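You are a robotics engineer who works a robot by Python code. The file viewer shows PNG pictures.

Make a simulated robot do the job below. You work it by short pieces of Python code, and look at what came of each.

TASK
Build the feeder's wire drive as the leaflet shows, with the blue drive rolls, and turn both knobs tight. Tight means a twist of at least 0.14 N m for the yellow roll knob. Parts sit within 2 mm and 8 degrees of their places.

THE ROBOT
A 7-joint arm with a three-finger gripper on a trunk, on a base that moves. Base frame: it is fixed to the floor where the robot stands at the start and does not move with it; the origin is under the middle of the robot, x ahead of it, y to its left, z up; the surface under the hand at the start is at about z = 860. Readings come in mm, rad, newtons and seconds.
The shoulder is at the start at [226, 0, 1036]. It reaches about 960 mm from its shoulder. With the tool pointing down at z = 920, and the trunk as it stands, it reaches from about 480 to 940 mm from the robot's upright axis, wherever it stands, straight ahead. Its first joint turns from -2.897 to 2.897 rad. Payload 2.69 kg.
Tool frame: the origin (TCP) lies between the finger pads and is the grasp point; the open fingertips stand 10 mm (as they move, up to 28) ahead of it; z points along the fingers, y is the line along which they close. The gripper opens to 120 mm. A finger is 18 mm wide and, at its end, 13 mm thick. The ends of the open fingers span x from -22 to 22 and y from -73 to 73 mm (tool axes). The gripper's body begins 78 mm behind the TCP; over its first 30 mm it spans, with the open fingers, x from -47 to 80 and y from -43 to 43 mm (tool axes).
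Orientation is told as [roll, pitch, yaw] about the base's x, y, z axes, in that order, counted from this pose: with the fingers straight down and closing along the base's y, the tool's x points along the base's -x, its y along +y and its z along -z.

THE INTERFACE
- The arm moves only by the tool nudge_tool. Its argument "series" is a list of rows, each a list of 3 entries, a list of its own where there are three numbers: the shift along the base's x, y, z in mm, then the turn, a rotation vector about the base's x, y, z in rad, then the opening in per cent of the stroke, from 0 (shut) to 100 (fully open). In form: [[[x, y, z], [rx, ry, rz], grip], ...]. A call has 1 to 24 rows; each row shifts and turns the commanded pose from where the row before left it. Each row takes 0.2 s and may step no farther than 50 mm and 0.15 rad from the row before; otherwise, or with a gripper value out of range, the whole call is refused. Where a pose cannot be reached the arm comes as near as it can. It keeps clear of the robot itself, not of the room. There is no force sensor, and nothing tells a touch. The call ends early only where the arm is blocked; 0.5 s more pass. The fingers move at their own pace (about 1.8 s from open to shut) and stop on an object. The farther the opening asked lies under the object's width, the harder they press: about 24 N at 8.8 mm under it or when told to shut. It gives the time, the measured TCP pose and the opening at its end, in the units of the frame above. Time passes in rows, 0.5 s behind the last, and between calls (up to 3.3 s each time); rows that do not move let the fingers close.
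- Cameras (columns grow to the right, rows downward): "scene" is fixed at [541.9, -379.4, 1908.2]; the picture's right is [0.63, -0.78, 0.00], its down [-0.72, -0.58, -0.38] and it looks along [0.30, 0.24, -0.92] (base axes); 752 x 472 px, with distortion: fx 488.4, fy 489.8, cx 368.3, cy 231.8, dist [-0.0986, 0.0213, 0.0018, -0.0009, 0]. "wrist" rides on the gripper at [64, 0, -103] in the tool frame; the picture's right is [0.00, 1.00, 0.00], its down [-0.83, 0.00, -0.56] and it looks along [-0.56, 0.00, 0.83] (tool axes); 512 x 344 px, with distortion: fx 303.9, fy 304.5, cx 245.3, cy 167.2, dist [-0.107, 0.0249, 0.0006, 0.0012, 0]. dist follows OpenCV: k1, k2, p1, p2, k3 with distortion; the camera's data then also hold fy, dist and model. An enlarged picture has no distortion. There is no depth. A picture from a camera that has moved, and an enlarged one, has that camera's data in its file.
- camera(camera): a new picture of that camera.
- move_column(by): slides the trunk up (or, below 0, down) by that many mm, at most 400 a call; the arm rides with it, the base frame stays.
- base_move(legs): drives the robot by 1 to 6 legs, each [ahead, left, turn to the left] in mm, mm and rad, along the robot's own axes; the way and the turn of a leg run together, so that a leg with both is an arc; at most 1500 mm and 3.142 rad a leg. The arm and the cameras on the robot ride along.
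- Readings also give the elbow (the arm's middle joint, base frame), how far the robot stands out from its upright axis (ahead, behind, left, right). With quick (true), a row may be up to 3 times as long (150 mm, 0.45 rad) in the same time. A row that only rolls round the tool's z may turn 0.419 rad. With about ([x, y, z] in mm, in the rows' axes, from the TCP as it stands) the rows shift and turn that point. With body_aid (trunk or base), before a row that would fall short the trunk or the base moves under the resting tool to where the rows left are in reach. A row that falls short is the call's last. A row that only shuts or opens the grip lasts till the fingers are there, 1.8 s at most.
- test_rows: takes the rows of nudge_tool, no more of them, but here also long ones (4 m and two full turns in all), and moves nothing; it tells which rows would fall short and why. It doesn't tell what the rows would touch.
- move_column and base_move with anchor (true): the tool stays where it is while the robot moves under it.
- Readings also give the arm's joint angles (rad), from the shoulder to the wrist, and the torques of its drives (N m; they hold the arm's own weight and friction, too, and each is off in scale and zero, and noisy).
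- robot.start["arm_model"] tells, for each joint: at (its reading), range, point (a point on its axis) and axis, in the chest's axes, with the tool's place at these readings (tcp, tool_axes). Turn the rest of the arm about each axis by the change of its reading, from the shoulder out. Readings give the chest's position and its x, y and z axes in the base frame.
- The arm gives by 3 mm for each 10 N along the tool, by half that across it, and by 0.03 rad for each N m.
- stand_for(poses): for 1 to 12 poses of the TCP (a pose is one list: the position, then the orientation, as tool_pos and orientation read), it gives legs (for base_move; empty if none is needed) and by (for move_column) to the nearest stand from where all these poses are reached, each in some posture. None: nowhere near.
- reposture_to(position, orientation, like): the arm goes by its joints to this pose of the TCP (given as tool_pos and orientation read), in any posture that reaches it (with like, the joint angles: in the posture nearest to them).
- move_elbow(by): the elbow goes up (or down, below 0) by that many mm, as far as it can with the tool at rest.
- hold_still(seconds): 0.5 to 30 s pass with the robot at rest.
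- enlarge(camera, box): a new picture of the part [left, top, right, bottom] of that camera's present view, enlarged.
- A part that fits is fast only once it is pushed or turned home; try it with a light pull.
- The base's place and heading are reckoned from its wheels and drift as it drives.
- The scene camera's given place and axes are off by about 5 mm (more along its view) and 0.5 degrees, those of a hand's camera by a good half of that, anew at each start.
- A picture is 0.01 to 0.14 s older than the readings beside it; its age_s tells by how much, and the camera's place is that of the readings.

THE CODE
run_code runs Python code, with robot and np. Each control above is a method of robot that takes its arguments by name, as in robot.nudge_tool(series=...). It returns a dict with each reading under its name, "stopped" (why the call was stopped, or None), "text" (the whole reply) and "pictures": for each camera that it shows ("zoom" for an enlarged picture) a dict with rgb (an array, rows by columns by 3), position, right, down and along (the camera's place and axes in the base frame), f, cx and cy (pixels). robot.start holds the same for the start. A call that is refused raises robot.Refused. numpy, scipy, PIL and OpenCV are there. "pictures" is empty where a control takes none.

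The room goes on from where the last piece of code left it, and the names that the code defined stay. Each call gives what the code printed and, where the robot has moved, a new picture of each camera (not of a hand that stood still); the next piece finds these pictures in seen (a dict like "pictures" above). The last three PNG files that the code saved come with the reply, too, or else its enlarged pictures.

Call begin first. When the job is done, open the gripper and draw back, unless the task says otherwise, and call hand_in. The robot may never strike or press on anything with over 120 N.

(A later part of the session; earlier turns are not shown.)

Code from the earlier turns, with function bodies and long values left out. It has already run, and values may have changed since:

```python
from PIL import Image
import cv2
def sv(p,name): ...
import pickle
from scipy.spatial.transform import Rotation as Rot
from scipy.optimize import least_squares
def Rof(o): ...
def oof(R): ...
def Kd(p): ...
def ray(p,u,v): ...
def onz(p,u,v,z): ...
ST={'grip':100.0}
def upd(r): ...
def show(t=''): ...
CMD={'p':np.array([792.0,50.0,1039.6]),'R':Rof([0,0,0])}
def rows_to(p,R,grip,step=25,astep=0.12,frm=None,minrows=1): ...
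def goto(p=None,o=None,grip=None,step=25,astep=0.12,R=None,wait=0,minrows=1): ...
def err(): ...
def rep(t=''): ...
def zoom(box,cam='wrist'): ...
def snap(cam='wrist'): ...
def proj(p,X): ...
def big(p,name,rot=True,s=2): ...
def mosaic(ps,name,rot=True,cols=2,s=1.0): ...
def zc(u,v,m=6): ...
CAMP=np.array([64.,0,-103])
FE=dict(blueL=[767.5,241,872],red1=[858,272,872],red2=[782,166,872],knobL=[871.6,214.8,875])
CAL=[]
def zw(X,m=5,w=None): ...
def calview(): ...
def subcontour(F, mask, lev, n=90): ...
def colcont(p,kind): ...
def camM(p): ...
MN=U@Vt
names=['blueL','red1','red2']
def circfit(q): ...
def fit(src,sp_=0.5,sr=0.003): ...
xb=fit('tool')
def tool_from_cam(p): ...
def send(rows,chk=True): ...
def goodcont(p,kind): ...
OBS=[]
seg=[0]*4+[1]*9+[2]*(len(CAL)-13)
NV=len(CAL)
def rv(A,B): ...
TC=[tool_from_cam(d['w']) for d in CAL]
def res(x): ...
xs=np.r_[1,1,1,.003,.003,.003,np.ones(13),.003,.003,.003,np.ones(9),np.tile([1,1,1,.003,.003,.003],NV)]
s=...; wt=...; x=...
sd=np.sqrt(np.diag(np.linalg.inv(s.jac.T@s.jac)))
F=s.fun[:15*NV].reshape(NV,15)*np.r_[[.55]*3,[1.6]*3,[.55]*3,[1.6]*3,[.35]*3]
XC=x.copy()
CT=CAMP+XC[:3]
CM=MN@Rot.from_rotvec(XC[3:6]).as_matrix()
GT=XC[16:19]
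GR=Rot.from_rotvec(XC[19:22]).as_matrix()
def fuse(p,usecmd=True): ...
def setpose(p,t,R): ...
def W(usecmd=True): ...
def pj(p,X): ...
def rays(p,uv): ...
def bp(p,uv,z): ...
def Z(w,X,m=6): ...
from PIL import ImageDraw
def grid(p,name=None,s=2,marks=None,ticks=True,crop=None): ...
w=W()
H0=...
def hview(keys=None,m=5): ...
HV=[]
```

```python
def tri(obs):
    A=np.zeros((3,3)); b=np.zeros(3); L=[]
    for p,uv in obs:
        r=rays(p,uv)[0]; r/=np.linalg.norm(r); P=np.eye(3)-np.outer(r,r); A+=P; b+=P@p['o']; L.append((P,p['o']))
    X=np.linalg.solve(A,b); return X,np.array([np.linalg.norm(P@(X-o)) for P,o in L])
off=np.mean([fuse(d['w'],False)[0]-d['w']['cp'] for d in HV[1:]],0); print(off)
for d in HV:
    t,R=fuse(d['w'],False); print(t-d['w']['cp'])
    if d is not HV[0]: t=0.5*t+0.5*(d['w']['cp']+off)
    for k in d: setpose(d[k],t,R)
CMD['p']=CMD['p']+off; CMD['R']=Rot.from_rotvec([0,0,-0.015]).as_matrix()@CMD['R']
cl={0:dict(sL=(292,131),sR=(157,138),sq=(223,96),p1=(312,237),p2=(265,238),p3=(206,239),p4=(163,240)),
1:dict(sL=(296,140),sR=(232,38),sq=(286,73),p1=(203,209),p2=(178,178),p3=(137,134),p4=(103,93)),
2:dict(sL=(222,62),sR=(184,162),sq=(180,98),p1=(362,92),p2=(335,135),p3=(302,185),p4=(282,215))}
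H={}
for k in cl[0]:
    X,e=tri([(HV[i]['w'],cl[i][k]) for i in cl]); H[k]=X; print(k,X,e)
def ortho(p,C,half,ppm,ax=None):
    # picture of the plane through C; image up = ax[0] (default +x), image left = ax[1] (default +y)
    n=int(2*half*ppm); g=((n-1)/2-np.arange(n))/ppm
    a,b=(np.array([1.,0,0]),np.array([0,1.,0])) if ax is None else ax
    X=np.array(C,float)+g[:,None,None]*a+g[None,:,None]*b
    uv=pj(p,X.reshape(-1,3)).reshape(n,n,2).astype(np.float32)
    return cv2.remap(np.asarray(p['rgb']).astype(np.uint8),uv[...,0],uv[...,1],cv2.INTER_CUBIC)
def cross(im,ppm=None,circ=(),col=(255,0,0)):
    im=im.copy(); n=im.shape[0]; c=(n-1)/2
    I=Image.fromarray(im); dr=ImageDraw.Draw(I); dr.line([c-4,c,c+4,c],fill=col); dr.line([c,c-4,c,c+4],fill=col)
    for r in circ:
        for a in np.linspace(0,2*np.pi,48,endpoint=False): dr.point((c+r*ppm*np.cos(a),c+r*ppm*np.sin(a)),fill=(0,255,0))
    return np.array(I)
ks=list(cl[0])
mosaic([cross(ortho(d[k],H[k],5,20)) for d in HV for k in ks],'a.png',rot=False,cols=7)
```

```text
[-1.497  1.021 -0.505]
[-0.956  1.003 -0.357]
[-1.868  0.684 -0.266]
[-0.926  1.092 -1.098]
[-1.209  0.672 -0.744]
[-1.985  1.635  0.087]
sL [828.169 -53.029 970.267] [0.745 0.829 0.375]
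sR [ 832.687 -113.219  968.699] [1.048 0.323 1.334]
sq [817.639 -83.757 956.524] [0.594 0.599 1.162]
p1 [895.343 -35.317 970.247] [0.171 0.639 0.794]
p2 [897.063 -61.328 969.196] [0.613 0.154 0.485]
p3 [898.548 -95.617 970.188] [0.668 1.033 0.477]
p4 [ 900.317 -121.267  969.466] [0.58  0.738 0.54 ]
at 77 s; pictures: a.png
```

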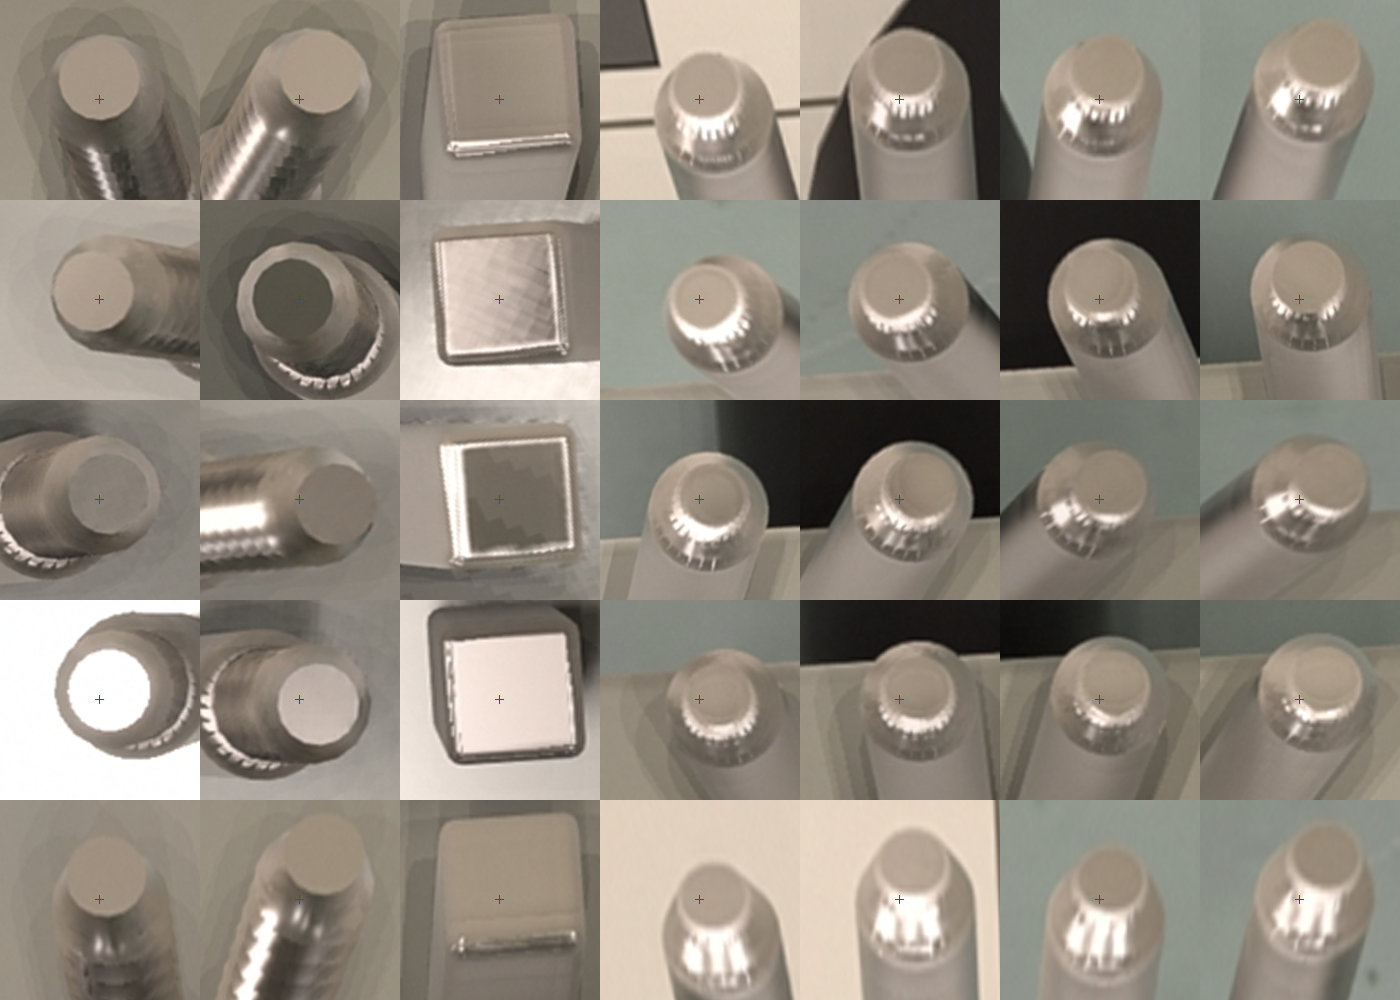

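```python
clk=[[(99,77),(322,71),(506,82),(706,86),(906,63),(1108,71),(1324,54)],
[(93,291),(293,298),(498,294),(702,294),(895,283),(1101,280),(1309,274)],
[(108,493),(336,504),(517,496),(714,494),(922,484),(1113,483),(1332,481)],
[(109,690),(318,704),(511,693),(721,692),(919,686),(1114,685),(1327,681)],
[(106,877),(323,854),(511,876),(714,895),(912,861),(1111,880),(1327,857)]]
HO=[]
for i,row in enumerate(clk):
    for j,(u,v) in enumerate(row):
        k=ks[j]; X=H[k]+np.array([-(v-200*i-99.5)/20,-(u-200*j-99.5)/20,0])
        HO.append((i,j,pj(HV[i][k],X)[0]))
def resH(x):
    out=[]
    for i,j,uv in HO:
        p=dict(HV[i][ks[j]]); n=x[21+6*i:27+6*i]
        setpose(p,p['t']+n[:3],Rot.from_rotvec(n[3:]).as_matrix()@p['R'])
        out.append((pj(p,x[3*j:3*j+3])[0]-uv)/1.0)
    N=x[21:].reshape(-1,6); out+=[(N[:,:3]/0.35).ravel(),(N[:,3:]/0.001).ravel()]
    return np.concatenate(out)
s=least_squares(resH,np.r_[np.ravel([H[k] for k in ks]),np.zeros(30)],x_scale=np.r_[np.ones(21),np.tile([1,1,1,.003,.003,.003],5)])
print(s.fun[:70].std(), s.x[21:].reshape(-1,6)*[1,1,1,1e3,1e3,1e3])
for j,k in enumerate(ks): H[k]=s.x[3*j:3*j+3]; print(k,H[k])
for i,d in enumerate(HV):
    n=s.x[21+6*i:27+6*i]; t=d['w']['t']+n[:3]; R=Rot.from_rotvec(n[3:]).as_matrix()@d['w']['R']
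    for k in d: setpose(d[k],t,R)
ey=H['p1']-H['p4']+H['sL']-H['sR']; ey[2]=0; ey/=np.linalg.norm(ey); ex=np.array([ey[1],-ey[0],0]); HYAW=np.arctan2(ex[1],ex[0]); print('yaw',HYAW)
HC=(H['sL']+H['sR'])/2; HC[2]=0; HR=np.array([ex,ey,[0,0,1]]).T
for k in ks: print(k,HR.T@(H[k]-HC))
```

```text
0.39110152483725347 [[-0.044 -0.135 -0.286  0.202 -0.316 -0.477]
 [ 0.024 -0.093 -0.097  0.067  0.25  -0.982]
 [ 0.081 -0.116 -0.003 -0.262  0.207  0.595]
 [-0.133  0.245  0.223 -0.031  0.117  0.988]
 [ 0.072  0.099  0.163  0.057 -0.263 -0.119]]
sL [828.534 -53.371 971.282]
sR [ 832.381 -113.383  971.426]
sq [817.907 -84.131 957.843]
p1 [895.4   -36.046 970.646]
p2 [897.067 -62.036 970.638]
p3 [899.081 -96.035 970.734]
p4 [ 900.655 -122.011  970.821]
yaw 0.062280062545985705
sL [ -0.052  30.068 971.282]
sR [  0.052 -30.068 971.426]
sq [-12.573   0.028 957.843]
p1 [ 67.762  43.197 970.646]
p2 [ 67.809  17.154 970.638]
p3 [ 67.702 -16.905 970.734]
p4 [ 67.657 -42.929 970.821]
at 77 s; pictures: none, as the robot has not moved
```

```python
def hw(x,y,z): return HC+HR@np.array([x,y,z],float)
AX=(ex,ey)
def ruler(im,ppm,step=5,col=(255,0,0)):
    I=Image.fromarray(im.copy()); dr=ImageDraw.Draw(I); n=im.shape[0]; c=(n-1)/2
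    K=int(c/ppm/step)
    for a in range(-K,K+1):
        for b in range(-K,K+1):
            u=c+a*step*ppm; v=c+b*step*ppm; L=5 if a==0 and b==0 else 1
            dr.line([u-L,v,u+L,v],fill=col); dr.line([u,v-L,u,v+L],fill=col)
    return np.array(I)
ims=[ruler(ortho(d['sock'],hw(19,0,945),14,10,AX),10) for d in HV]
ims+=[ruler(ortho(d['sq'],hw(-12.5,0,941),14,10,AX),10) for d in HV]
ims+=[ruler(ortho(d['sL'],hw(0,30,941),14,10,AX),10) for d in HV]
mosaic(ims,'a.png',rot=False,cols=5)
```

```text
at 77 s; pictures: a.png
```

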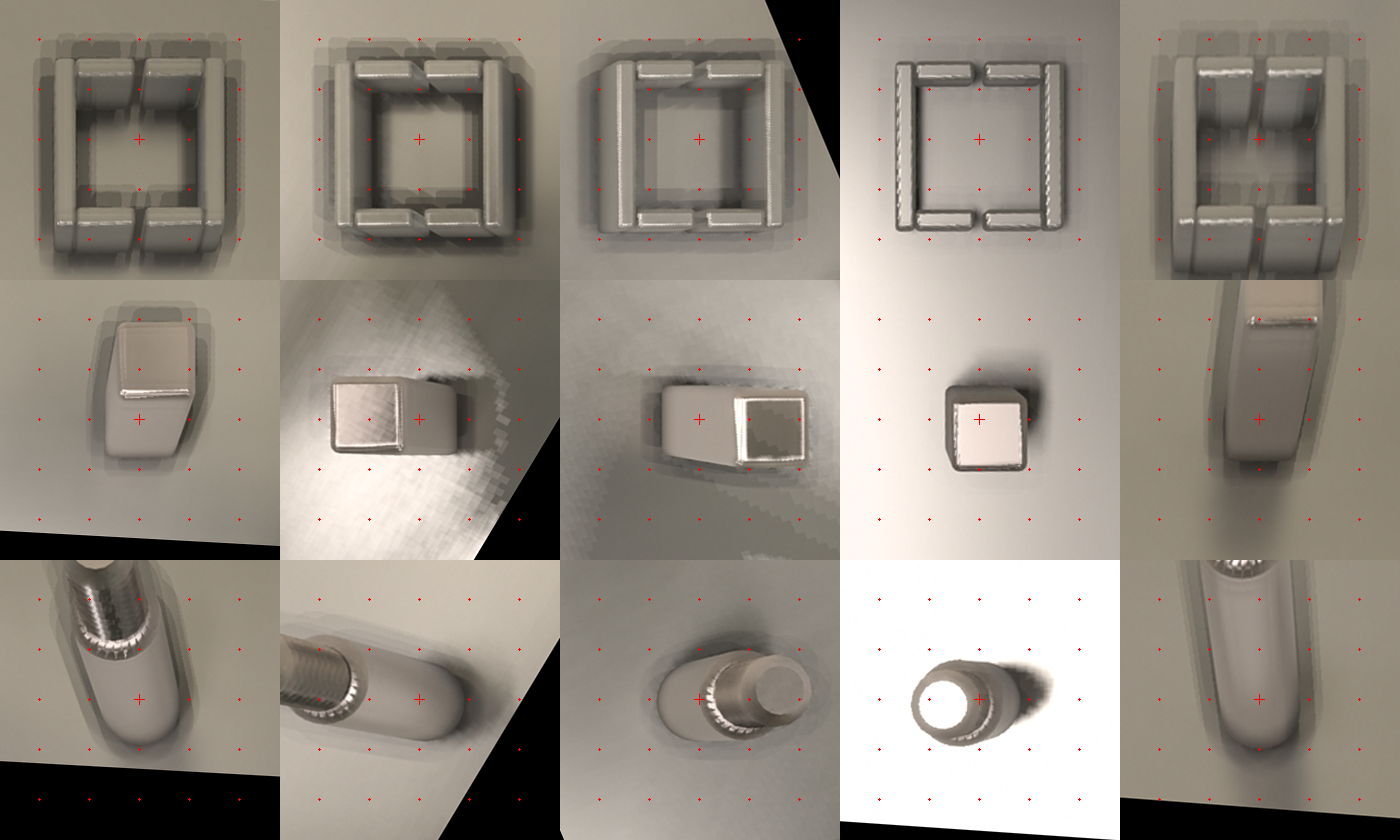

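```python
PLATE=940.3
goto([820,-200,1020],[0,0,0])
goto([810,-340,980],[0,0,0],wait=3); rep(); print(ST['r']['text'])
P0=dict(cu=[905,-275,890],gearR=[912,-332,872],pin=[854,-328,875],blueR=[872,-401,876],knobR=[808,-430,877],arm1=[788,-298,880],arm2=[802,-362,880],white=[932,-397,900],brass=[937,-445,900])
PV=[]
def pview(keys=None,m=4.5):
    w=W(); d={'w':w}
    for k in (keys or P0):
        u,v=pj(w,P0[k])[0]
        if 0<u<512 and 0<v<344: d[k]=Z(w,P0[k],m if 'arm' not in k else 2.4)
    PV.append(d); return d
d=pview()
mosaic([d[k] for k in P0 if k in d],'a.png',cols=3)
```

```text
cmd [ 810. -340.  980.] [0. 0. 0.] err [-0.3  0.6 -1.2] [-0.001 -0.001 -0.   ] w 120.4 tau [ 0.23 15.1   7.92 -2.84  0.15 -0.03 -0.01] elb [479.7, -461.0, 1125.0]
time: 80.6
tool_pos: [809.7, -339.4, 978.8]
orientation: [-0.001, -0.001, 0.0]
width: 120.4
joint angles: [1.59, 1.789, -1.236, 1.963, -1.236, 1.784, -2.695]
joint torques: [0.23, 15.1, 7.92, -2.84, 0.15, -0.03, -0.01]
elbow: [479.7, -461.0, 1125.0]
joints allow a turn about the tool's z of: [1.222, -0.349]
trunk travel left (down, up): [-614.0, -1.0]
robot x, y, heading: [229.7, -110.6, -0.002]
stands out: [630.0, 306.0, 306.0, 420.0]
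chest position: [352.5, -111.7, 1036.2]
chest axes: [[1.0, -0.0001, 0.0], [0.0001, 1.0, 0.0001], [0.0, -0.0001, 1.0]]
at 81 s; pictures: scene, wrist, a.png
```

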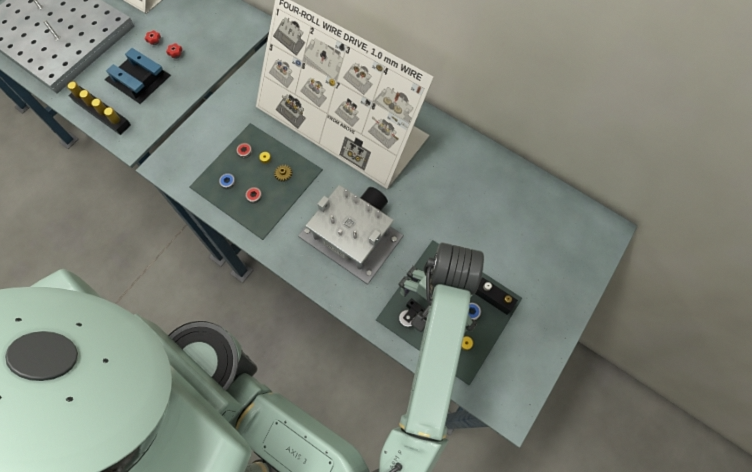

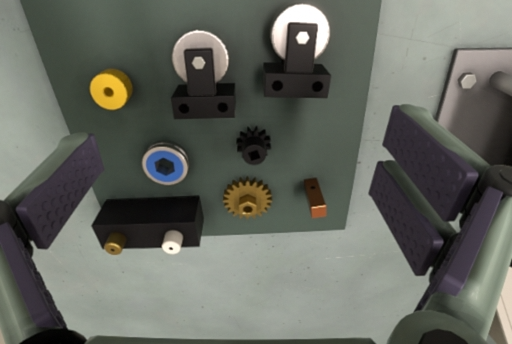

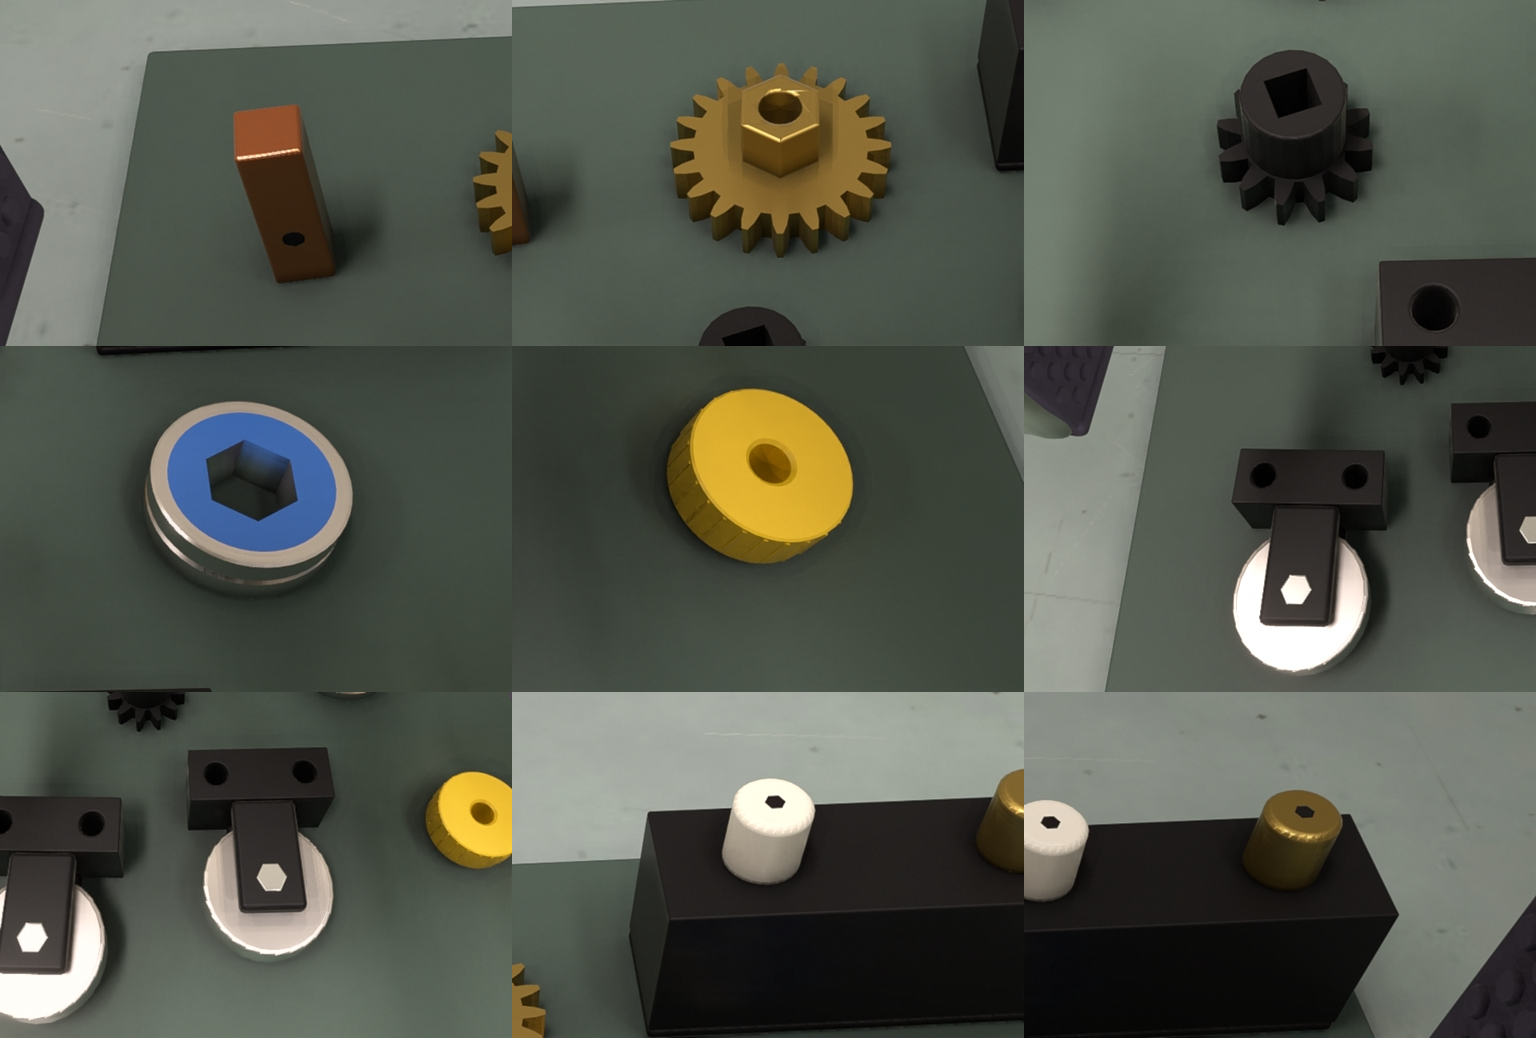

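```python
def test(p,o=None,R=None):
    R=Rof(o) if R is None else R
    d=np.array(p,float)-CMD['p']; r_=rv(R,CMD['R'])
    t=robot.test_rows(series=[[d.tolist(),r_.tolist(),ST['grip']]]); return t['text']
for p,o in [([860,-340,980],[0,0,-1.1]),([885,-350,985],[0,0.4,0]),([850,-380,985],[0.35,0.1,-0.2])]:
    print(test(p,o))
    goto(p,o,wait=3); rep(); pview(); print(ST['q'],ST['r'].get("joints allow a turn about the tool's z of"))
mosaic([d['w'] for d in PV],'a.png',rot=False,s=1.4)
```

```text
every row is in reach
 cmd [ 860. -340.  980.] [-0.  -0.  -1.1] err [-0.2 -1.  -0.7] [-0.002 -0.002  0.005] w 120.4 tau [ 1.   14.4   8.44 -3.75  0.11 -0.1  -0.14] elb [512.3, -436.9, 1175.5]
[ 1.491  1.95  -1.393  1.81  -1.161  1.642 -1.677] [0.175, -1.396]
every row is in reach
 cmd [ 885. -350.  985.] [0.  0.4 0. ] err [-0.6 -0.5 -0.1] [ 0.006 -0.003 -0.002] w 120.4 tau [ 1.13 19.43  7.72 -3.47  0.25  0.5   0.  ] elb [619.8, -402.8, 1166.4]
[ 1.155  1.941 -1.578  1.382 -1.1    2.018 -2.878] [5.934, 0.0]
every row is in reach
 cmd [ 850. -380.  985.] [ 0.35  0.1  -0.2 ] err [ 0.3  0.5 -1.4] [ 0.001 -0.     0.003] w 120.4 tau [ 0.05 18.    8.2  -2.8   0.76  0.02 -0.08] elb [500.0, -454.9, 1129.2]
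[ 1.527  1.815 -1.384  1.559 -0.953  1.74  -2.782] [0.873, -0.349]
at 88 s; pictures: scene, wrist, a.png
```

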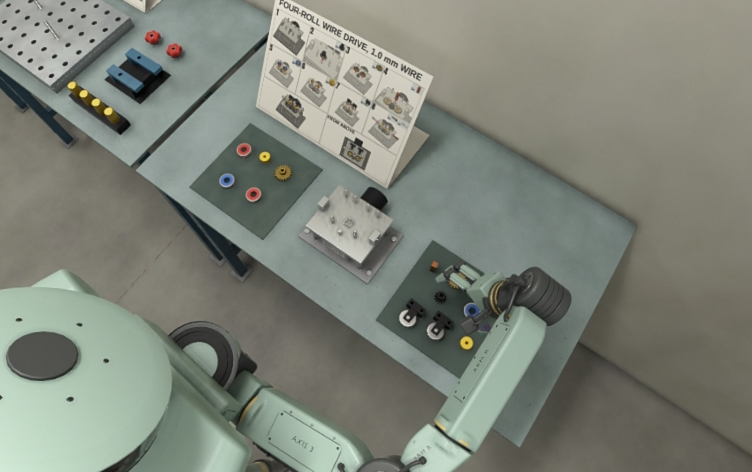

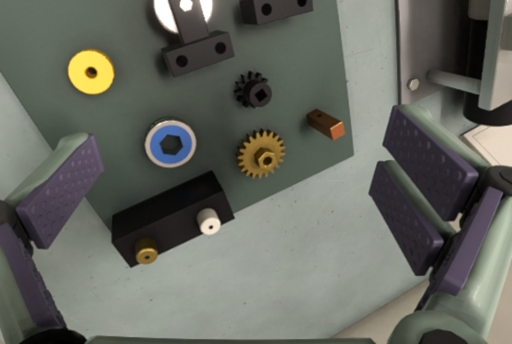

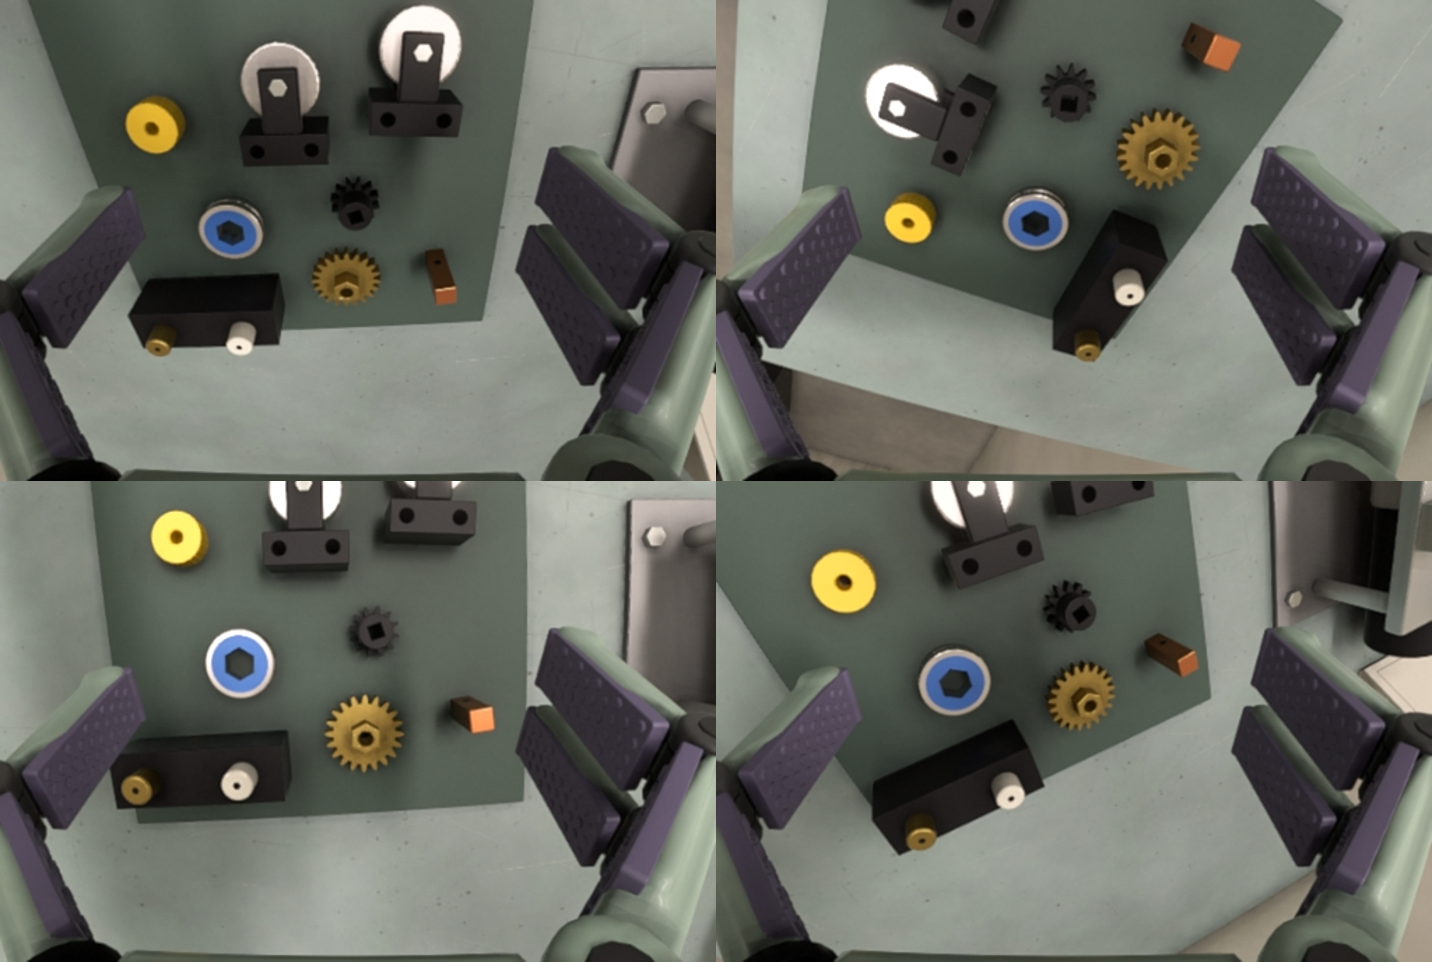

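```python
c0=dict(cu=(446,295),gearR=(346,292),pin=(357,217),blueR=(230,233),knobR=(151,128),a1r=(387,119),a1l=(444,120),a2r=(257,150),a2l=(311,150),white=(238,347),brass=(157,348))
c1=dict(cu=(1221,53),gearR=(1163,160),pin=(1069,104),blueR=(1036,223),knobR=(908,222),a1r=(966,17),a2l=(968,109),a2r=(950,157),white=(1130,296),brass=(1089,353))
c2=dict(cu=(482,719),gearR=(366,738),pin=(376,631),blueR=(239,664),knobR=(176,537),a1r=(406,515),a1l=(460,517),a2r=(278,548),a2l=(332,546),white=(237,786),brass=(135,791))
c3=dict(cu=(1187,665),gearR=(1090,705),pin=(1080,614),blueR=(954,683),knobR=(844,581),a1r=(1088,494),a2l=(1024,548),a2r=(971,566),white=(1010,798),brass=(921,840))
P={}
for k in c0:
    ob=[(PV[i]['w'],((c[k][0]-716*(i%2)+.5)/1.4-.5,(c[k][1]-481*(i//2)+.5)/1.4-.5)) for i,c in enumerate([c0,c1,c2,c3]) if k in c]
    P[k],e=tri(ob); print(k,P[k],e)
def gain(im,g=0.5): return (255*(im/255.)**g).astype(np.uint8)
pk=['cu','gearR','pin','knobR','white','brass']
mosaic([gain(cross(ortho(d[k],P[k],12,10)),0.5 if k=='pin' else 1) if k in d else np.zeros((240,240,3)) for d in PV for k in pk],'a.png',rot=False,cols=6)
```

```text
cu [ 904.229 -278.95   900.798] [0.385 0.401 0.596 0.579]
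gearR [ 918.116 -334.63   882.211] [0.724 0.707 0.356 0.732]
pin [ 861.983 -330.427  885.736] [0.965 0.443 0.5   0.851]
blueR [ 879.457 -402.872  874.801] [0.984 0.804 0.528 0.902]
knobR [ 813.876 -432.227  880.54 ] [0.803 0.711 0.343 0.731]
a1r [ 806.566 -317.118  890.142] [0.78  0.778 0.503 0.443]
a1l [ 806.863 -291.461  891.75 ] [0.117 0.117]
a2r [ 822.312 -378.382  890.821] [0.174 0.477 0.521 0.446]
a2l [ 821.675 -352.577  891.011] [0.699 0.634 0.495 0.554]
white [ 933.848 -397.587  913.273] [0.631 0.499 0.205 0.758]
brass [ 937.682 -447.757  912.241] [0.478 0.705 0.676 0.514]
at 88 s; pictures: a.png
```

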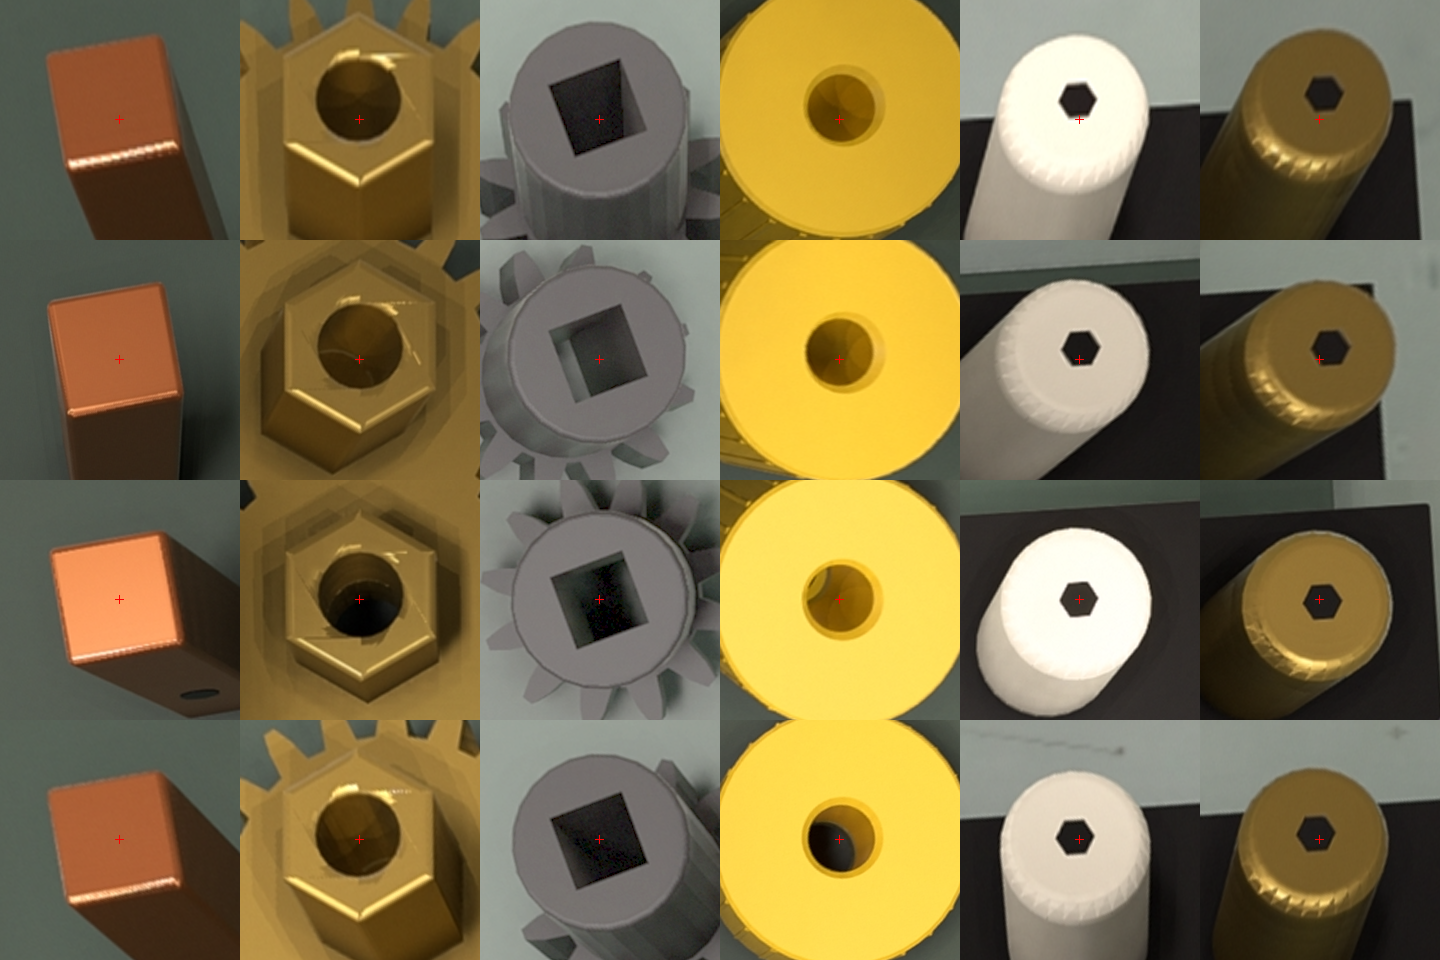

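```python
clk=[[(113,98),(358,99),(598,108),(844,105),(1077,100),(1324,93)],
[(115,349),(360,346),(599,354),(845,352),(1081,349),(1330,347)],
[(116,597),(361,594),(601,600),(842,600),(1079,599),(1322,601)],
[(115,834),(358,835),(599,841),(842,838),(1075,837),(1316,833)]]
PO=[]
for i,row in enumerate(clk):
    for j,(u,v) in enumerate(row):
        k=pk[j]; X=P[k]+np.array([-(v-240*i-119.5)/10,-(u-240*j-119.5)/10,0]); PO.append((i,j,pj(PV[i][k],X)[0]))
BC=[goodcont(d['blueR'],'blue') for d in PV]
def resP(x):
    out=[]
    def pp(i,k):
        p=dict(PV[i][k]); n=x[21+6*i:27+6*i]; return setpose(p,p['t']+n[:3],Rot.from_rotvec(n[3:]).as_matrix()@p['R'])
    for i,j,uv in PO: out.append((pj(pp(i,pk[j]),x[3*j:3*j+3])[0]-uv)/0.8)
    for i,c in enumerate(BC):
        q=bp(pp(i,'blueR'),c[::3],x[20]); out.append((np.hypot(q[:,0]-x[18],q[:,1]-x[19])-15.436)/0.08)
    N=x[21:].reshape(-1,6); out+=[(N[:,:3]/0.35).ravel(),(N[:,3:]/0.001).ravel()]
    return np.concatenate(out)
s=least_squares(resP,np.r_[np.ravel([P[k] for k in pk+['blueR']]),np.zeros(24)],x_scale=np.r_[np.ones(21),np.tile([1,1,1,.003,.003,.003],4)])
print(s.fun[:48].std(), s.x[21:].reshape(-1,6)*[1,1,1,1e3,1e3,1e3])
for j,k in enumerate(pk+['blueR']): P[k]=s.x[3*j:3*j+3]; print(k,P[k])
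for i,d in enumerate(PV):
    n=s.x[21+6*i:27+6*i]; t=d['w']['t']+n[:3]; R=Rot.from_rotvec(n[3:]).as_matrix()@d['w']['R']
    for k in d: setpose(d[k],t,R)
ims=[gain(ruler(ortho(PV[i]['pin'],[*P['pin'][:2],872],24,8),8),0.5) for i in (0,1,2)]+[ruler(ortho(PV[i]['gearR'],[*P['gearR'][:2],872],24,8),8) for i in (0,1,2)]
mosaic(ims,'a.png',rot=False,cols=3)
```

```text
0.3705518667366307 [[-0.565 -0.024 -0.224  0.062  0.237 -0.339]
 [-0.155 -0.148 -0.218  0.287  0.374 -0.472]
 [ 0.369  0.17   0.225 -0.287 -0.034  0.658]
 [ 0.352  0.002  0.217  0.266 -0.509 -0.037]]
cu [ 904.749 -278.701  901.617]
gearR [ 918.908 -334.589  882.73 ]
pin [ 862.271 -330.38   885.957]
knobR [ 814.393 -432.339  881.066]
white [ 934.076 -397.154  914.03 ]
brass [ 937.411 -447.005  913.976]
blueR [ 879.606 -402.381  875.905]
at 88 s; pictures: a.png
```

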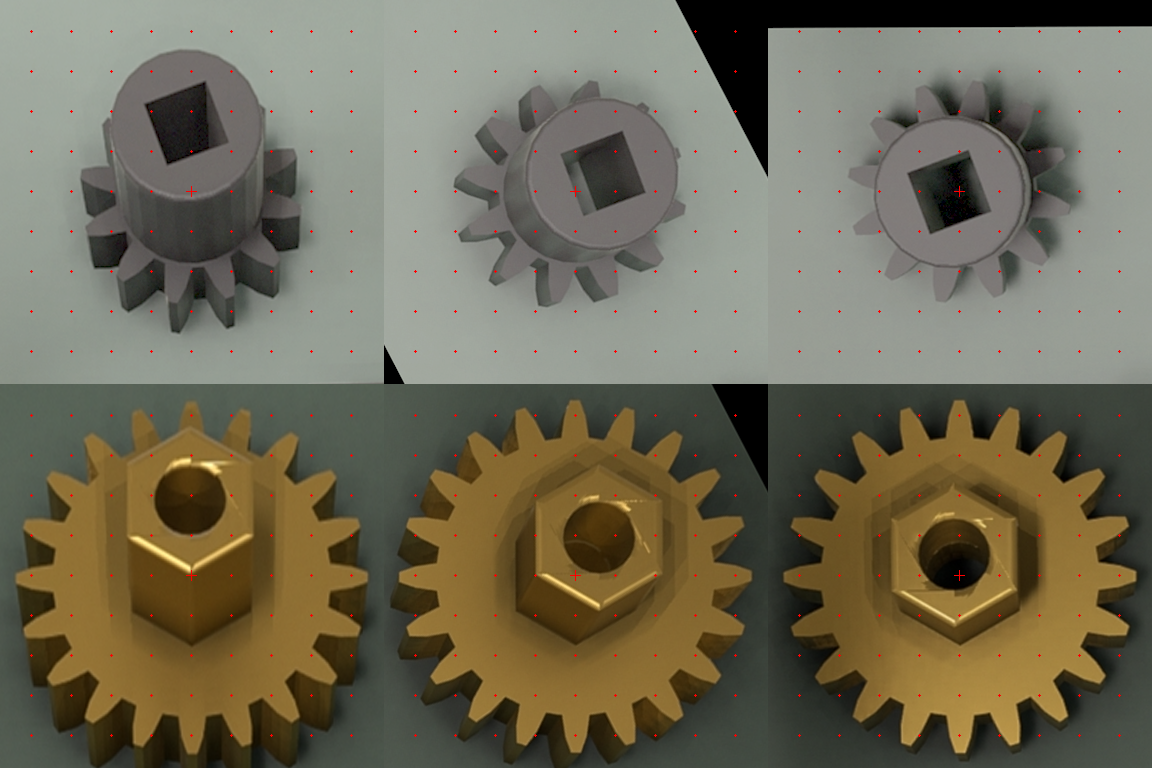

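```python
pickle.dump(dict(P=P,H=H,XC=XC),open('geo.pkl','wb'))
goto([840,-330,990],[0,0,0],wait=1)
def grip(g,n=1):
    r=send([[[0,0,0],[0,0,0],float(g)]]*n,chk=False); return ST['w']
FV={}
for g in (45,30,15,8):
    print(g,grip(g,2)); w=W(); z=zoom([245-110,120,245+110,120+148]); setpose(z,np.zeros(3),np.eye(3)); FV[g]=(z,ST['w'])
mosaic([FV[g][0] for g in FV],'a.png',rot=False,s=1.4)
```

```text
45 53.9
30 36.0
15 18.1
8 10.0
at 93 s; pictures: scene, wrist, a.png
```

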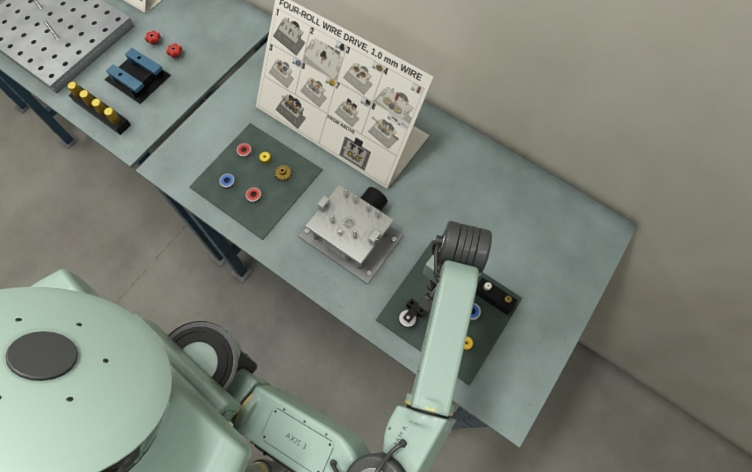

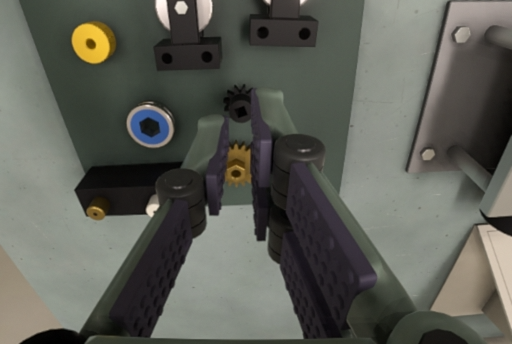

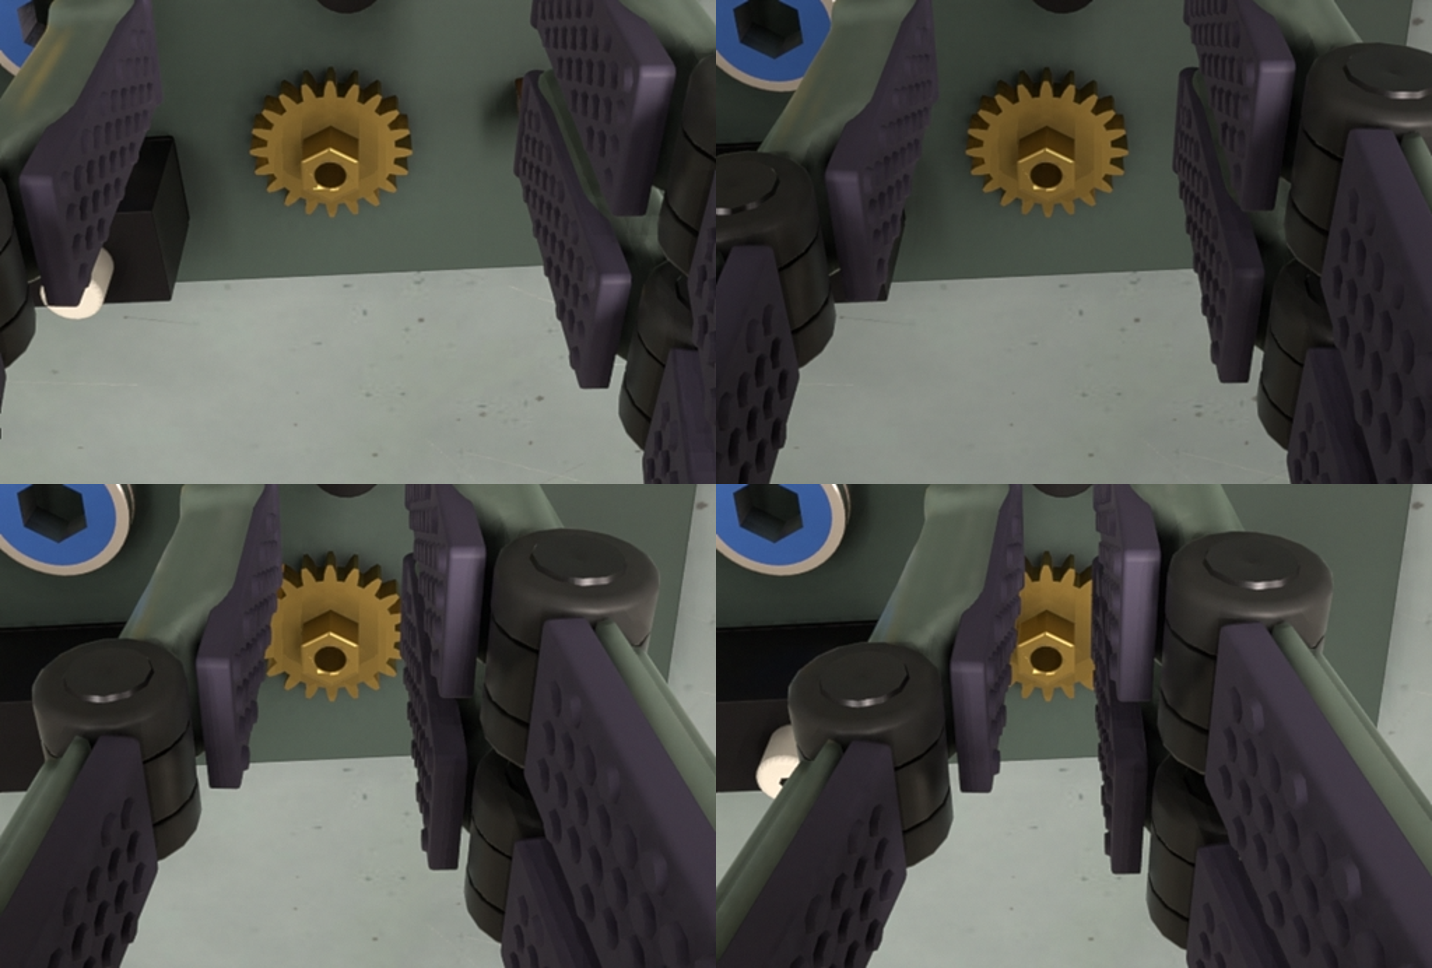

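```python
FV={}
for g in (15,38):
    print(g,grip(g,2)); z=zoom([245-90,70,245+90,70+121]); setpose(z,np.zeros(3),np.eye(3)); FV[g]=(z,ST['w'])
ims=[]
for g,(z,wd) in FV.items():
    mk=[[x,-wd/2,28] for x in (-9,9)]+[[x,wd/2,28] for x in (-22,-4,4,22)]
    z=dict(z); z['rgb']=gain(z['rgb'],0.7)
    ims.append(grid(z,None,2,mk))
mosaic(ims,'a.png',rot=False,cols=1)
```

```text
15 18.4
38 45.0
at 95 s; pictures: scene, wrist, a.png
```

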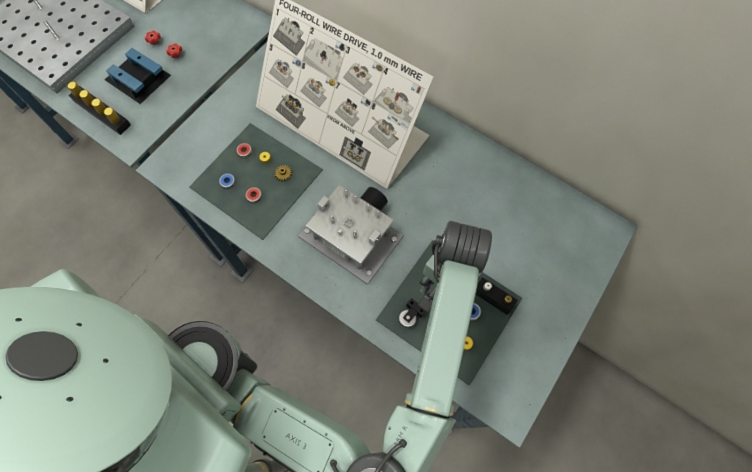

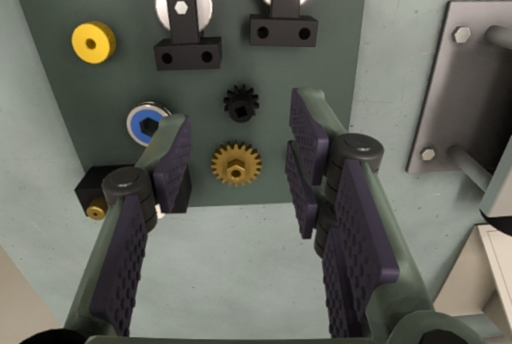

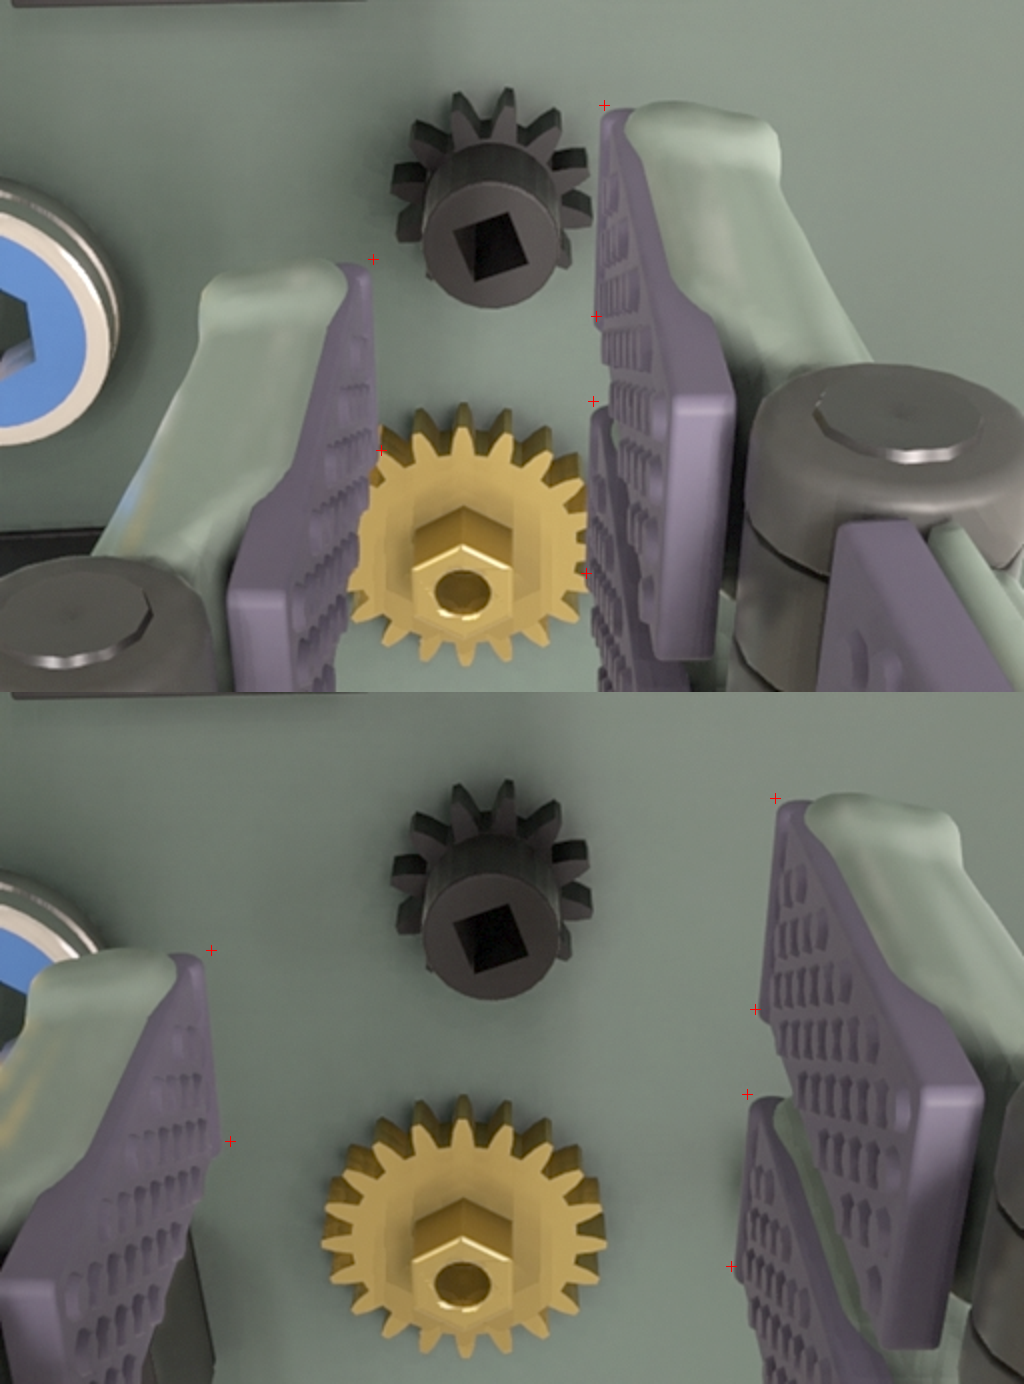

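```python
TIP=27.7
print(test([862.3,-330.4,930],[0,0,0.24])); 
d=np.array([862.3,-330.4,902])-CMD['p']
rows=[[d.tolist(),[0,0,0.24],28],[[0,0,120],[0,0,0],28],[[-44,246,0],[0,0,-0.24],28],[[0,0,0],[0,0,-1.59],28],[[0,0,-45],[0,0,0],28]]
print(robot.test_rows(series=rows)['text'])
goto([862.3,-330.4,930],[0,0,0.24],grip=28,wait=3); rep(); print(ST['q'])
w=W(); z=Z(w,P['pin'],4.5)
mosaic([gain(z['rgb'],0.6),gain(ruler(cross(ortho(z,P['pin'],14,15),15,[9]),15),0.6)],'a.png',rot=False)
```

```text
every row is in reach
every row is in reach
 cmd [ 862.3 -330.4  930. ] [0.   0.   0.24] err [ 0.  -0.5  0.1] [-0.001 -0.003 -0.   ] w 33.0 tau [ 0.87 15.24  8.69 -2.79  0.1  -0.06 -0.11] elb [523.6, -455.6, 1127.8]
[ 1.466  1.801 -1.405  1.88  -1.299  1.653 -2.936]
at 97 s; pictures: scene, wrist, a.png
```

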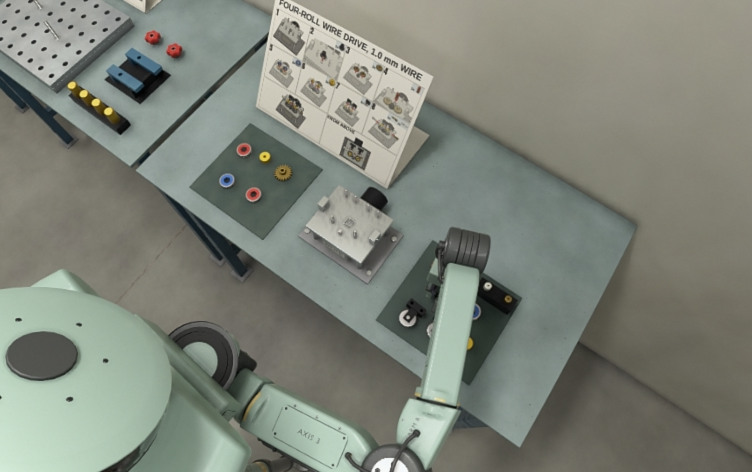

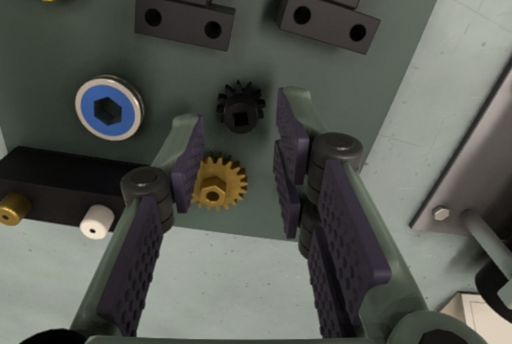

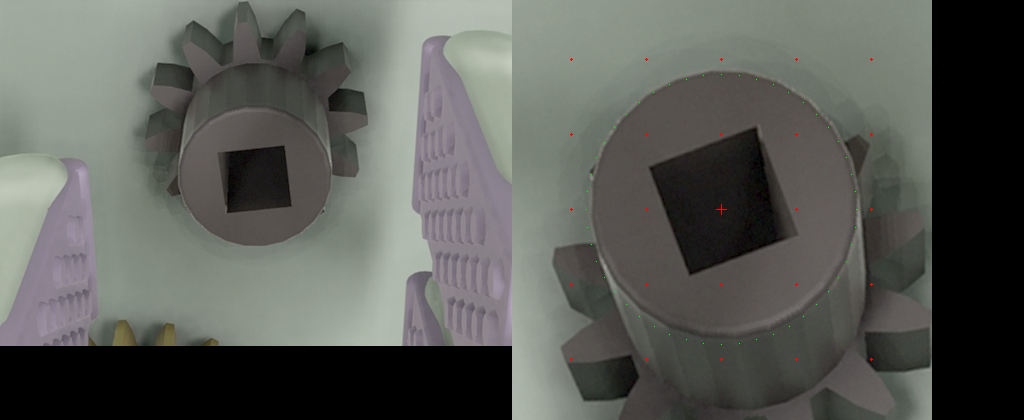

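```python
goto([862.6,-330.4,902.5],step=10,wait=2); rep()
w0=W(); z0=Z(w0,P['pin'],4.5)
print(grip(17),grip(6,3)); rep()
w=W(); z=Z(w,P['pin'],4.5)
def tl(w,X): return w['R'].T@(np.array(X)-w['t'])
def toolpic(z): return setpose(dict(z),np.zeros(3),np.eye(3))
TAX=(np.array([-1.,0,0]),np.array([0,1.,0]))
print(tl(w0,P['pin']),tl(w,P['pin']))
zt=tl(w0,P['pin'])[2]
mosaic([gain(z['rgb'],0.6)]+[gain(ruler(cross(ortho(toolpic(q),[0,0,zt],14,15,TAX),15,[9]),15),0.6) for q in (z0,z)],'a.png',rot=False,cols=3)
```

```text
cmd [ 862.6 -330.4  902.5] [0.   0.   0.24] err [ 0.1 -0.5 -1.6] [-0.001 -0.003 -0.   ] w 33.0 tau [ 0.85 15.8   8.74 -2.35  0.18 -0.02 -0.07] elb [521.2, -456.0, 1111.5]
20.2 16.9
 cmd [ 862.6 -330.4  902.5] [0.   0.   0.24] err [ 0.2 -0.4 -1.7] [-0.001 -0.003 -0.   ] w 16.9 tau [ 0.7  15.53  8.47 -2.74  0.13  0.07 -0.07] elb [521.2, -456.0, 1111.5]
[ 0.246  0.187 15.784] [ 0.282  0.161 15.737]
at 100 s; pictures: scene, wrist, a.png
```

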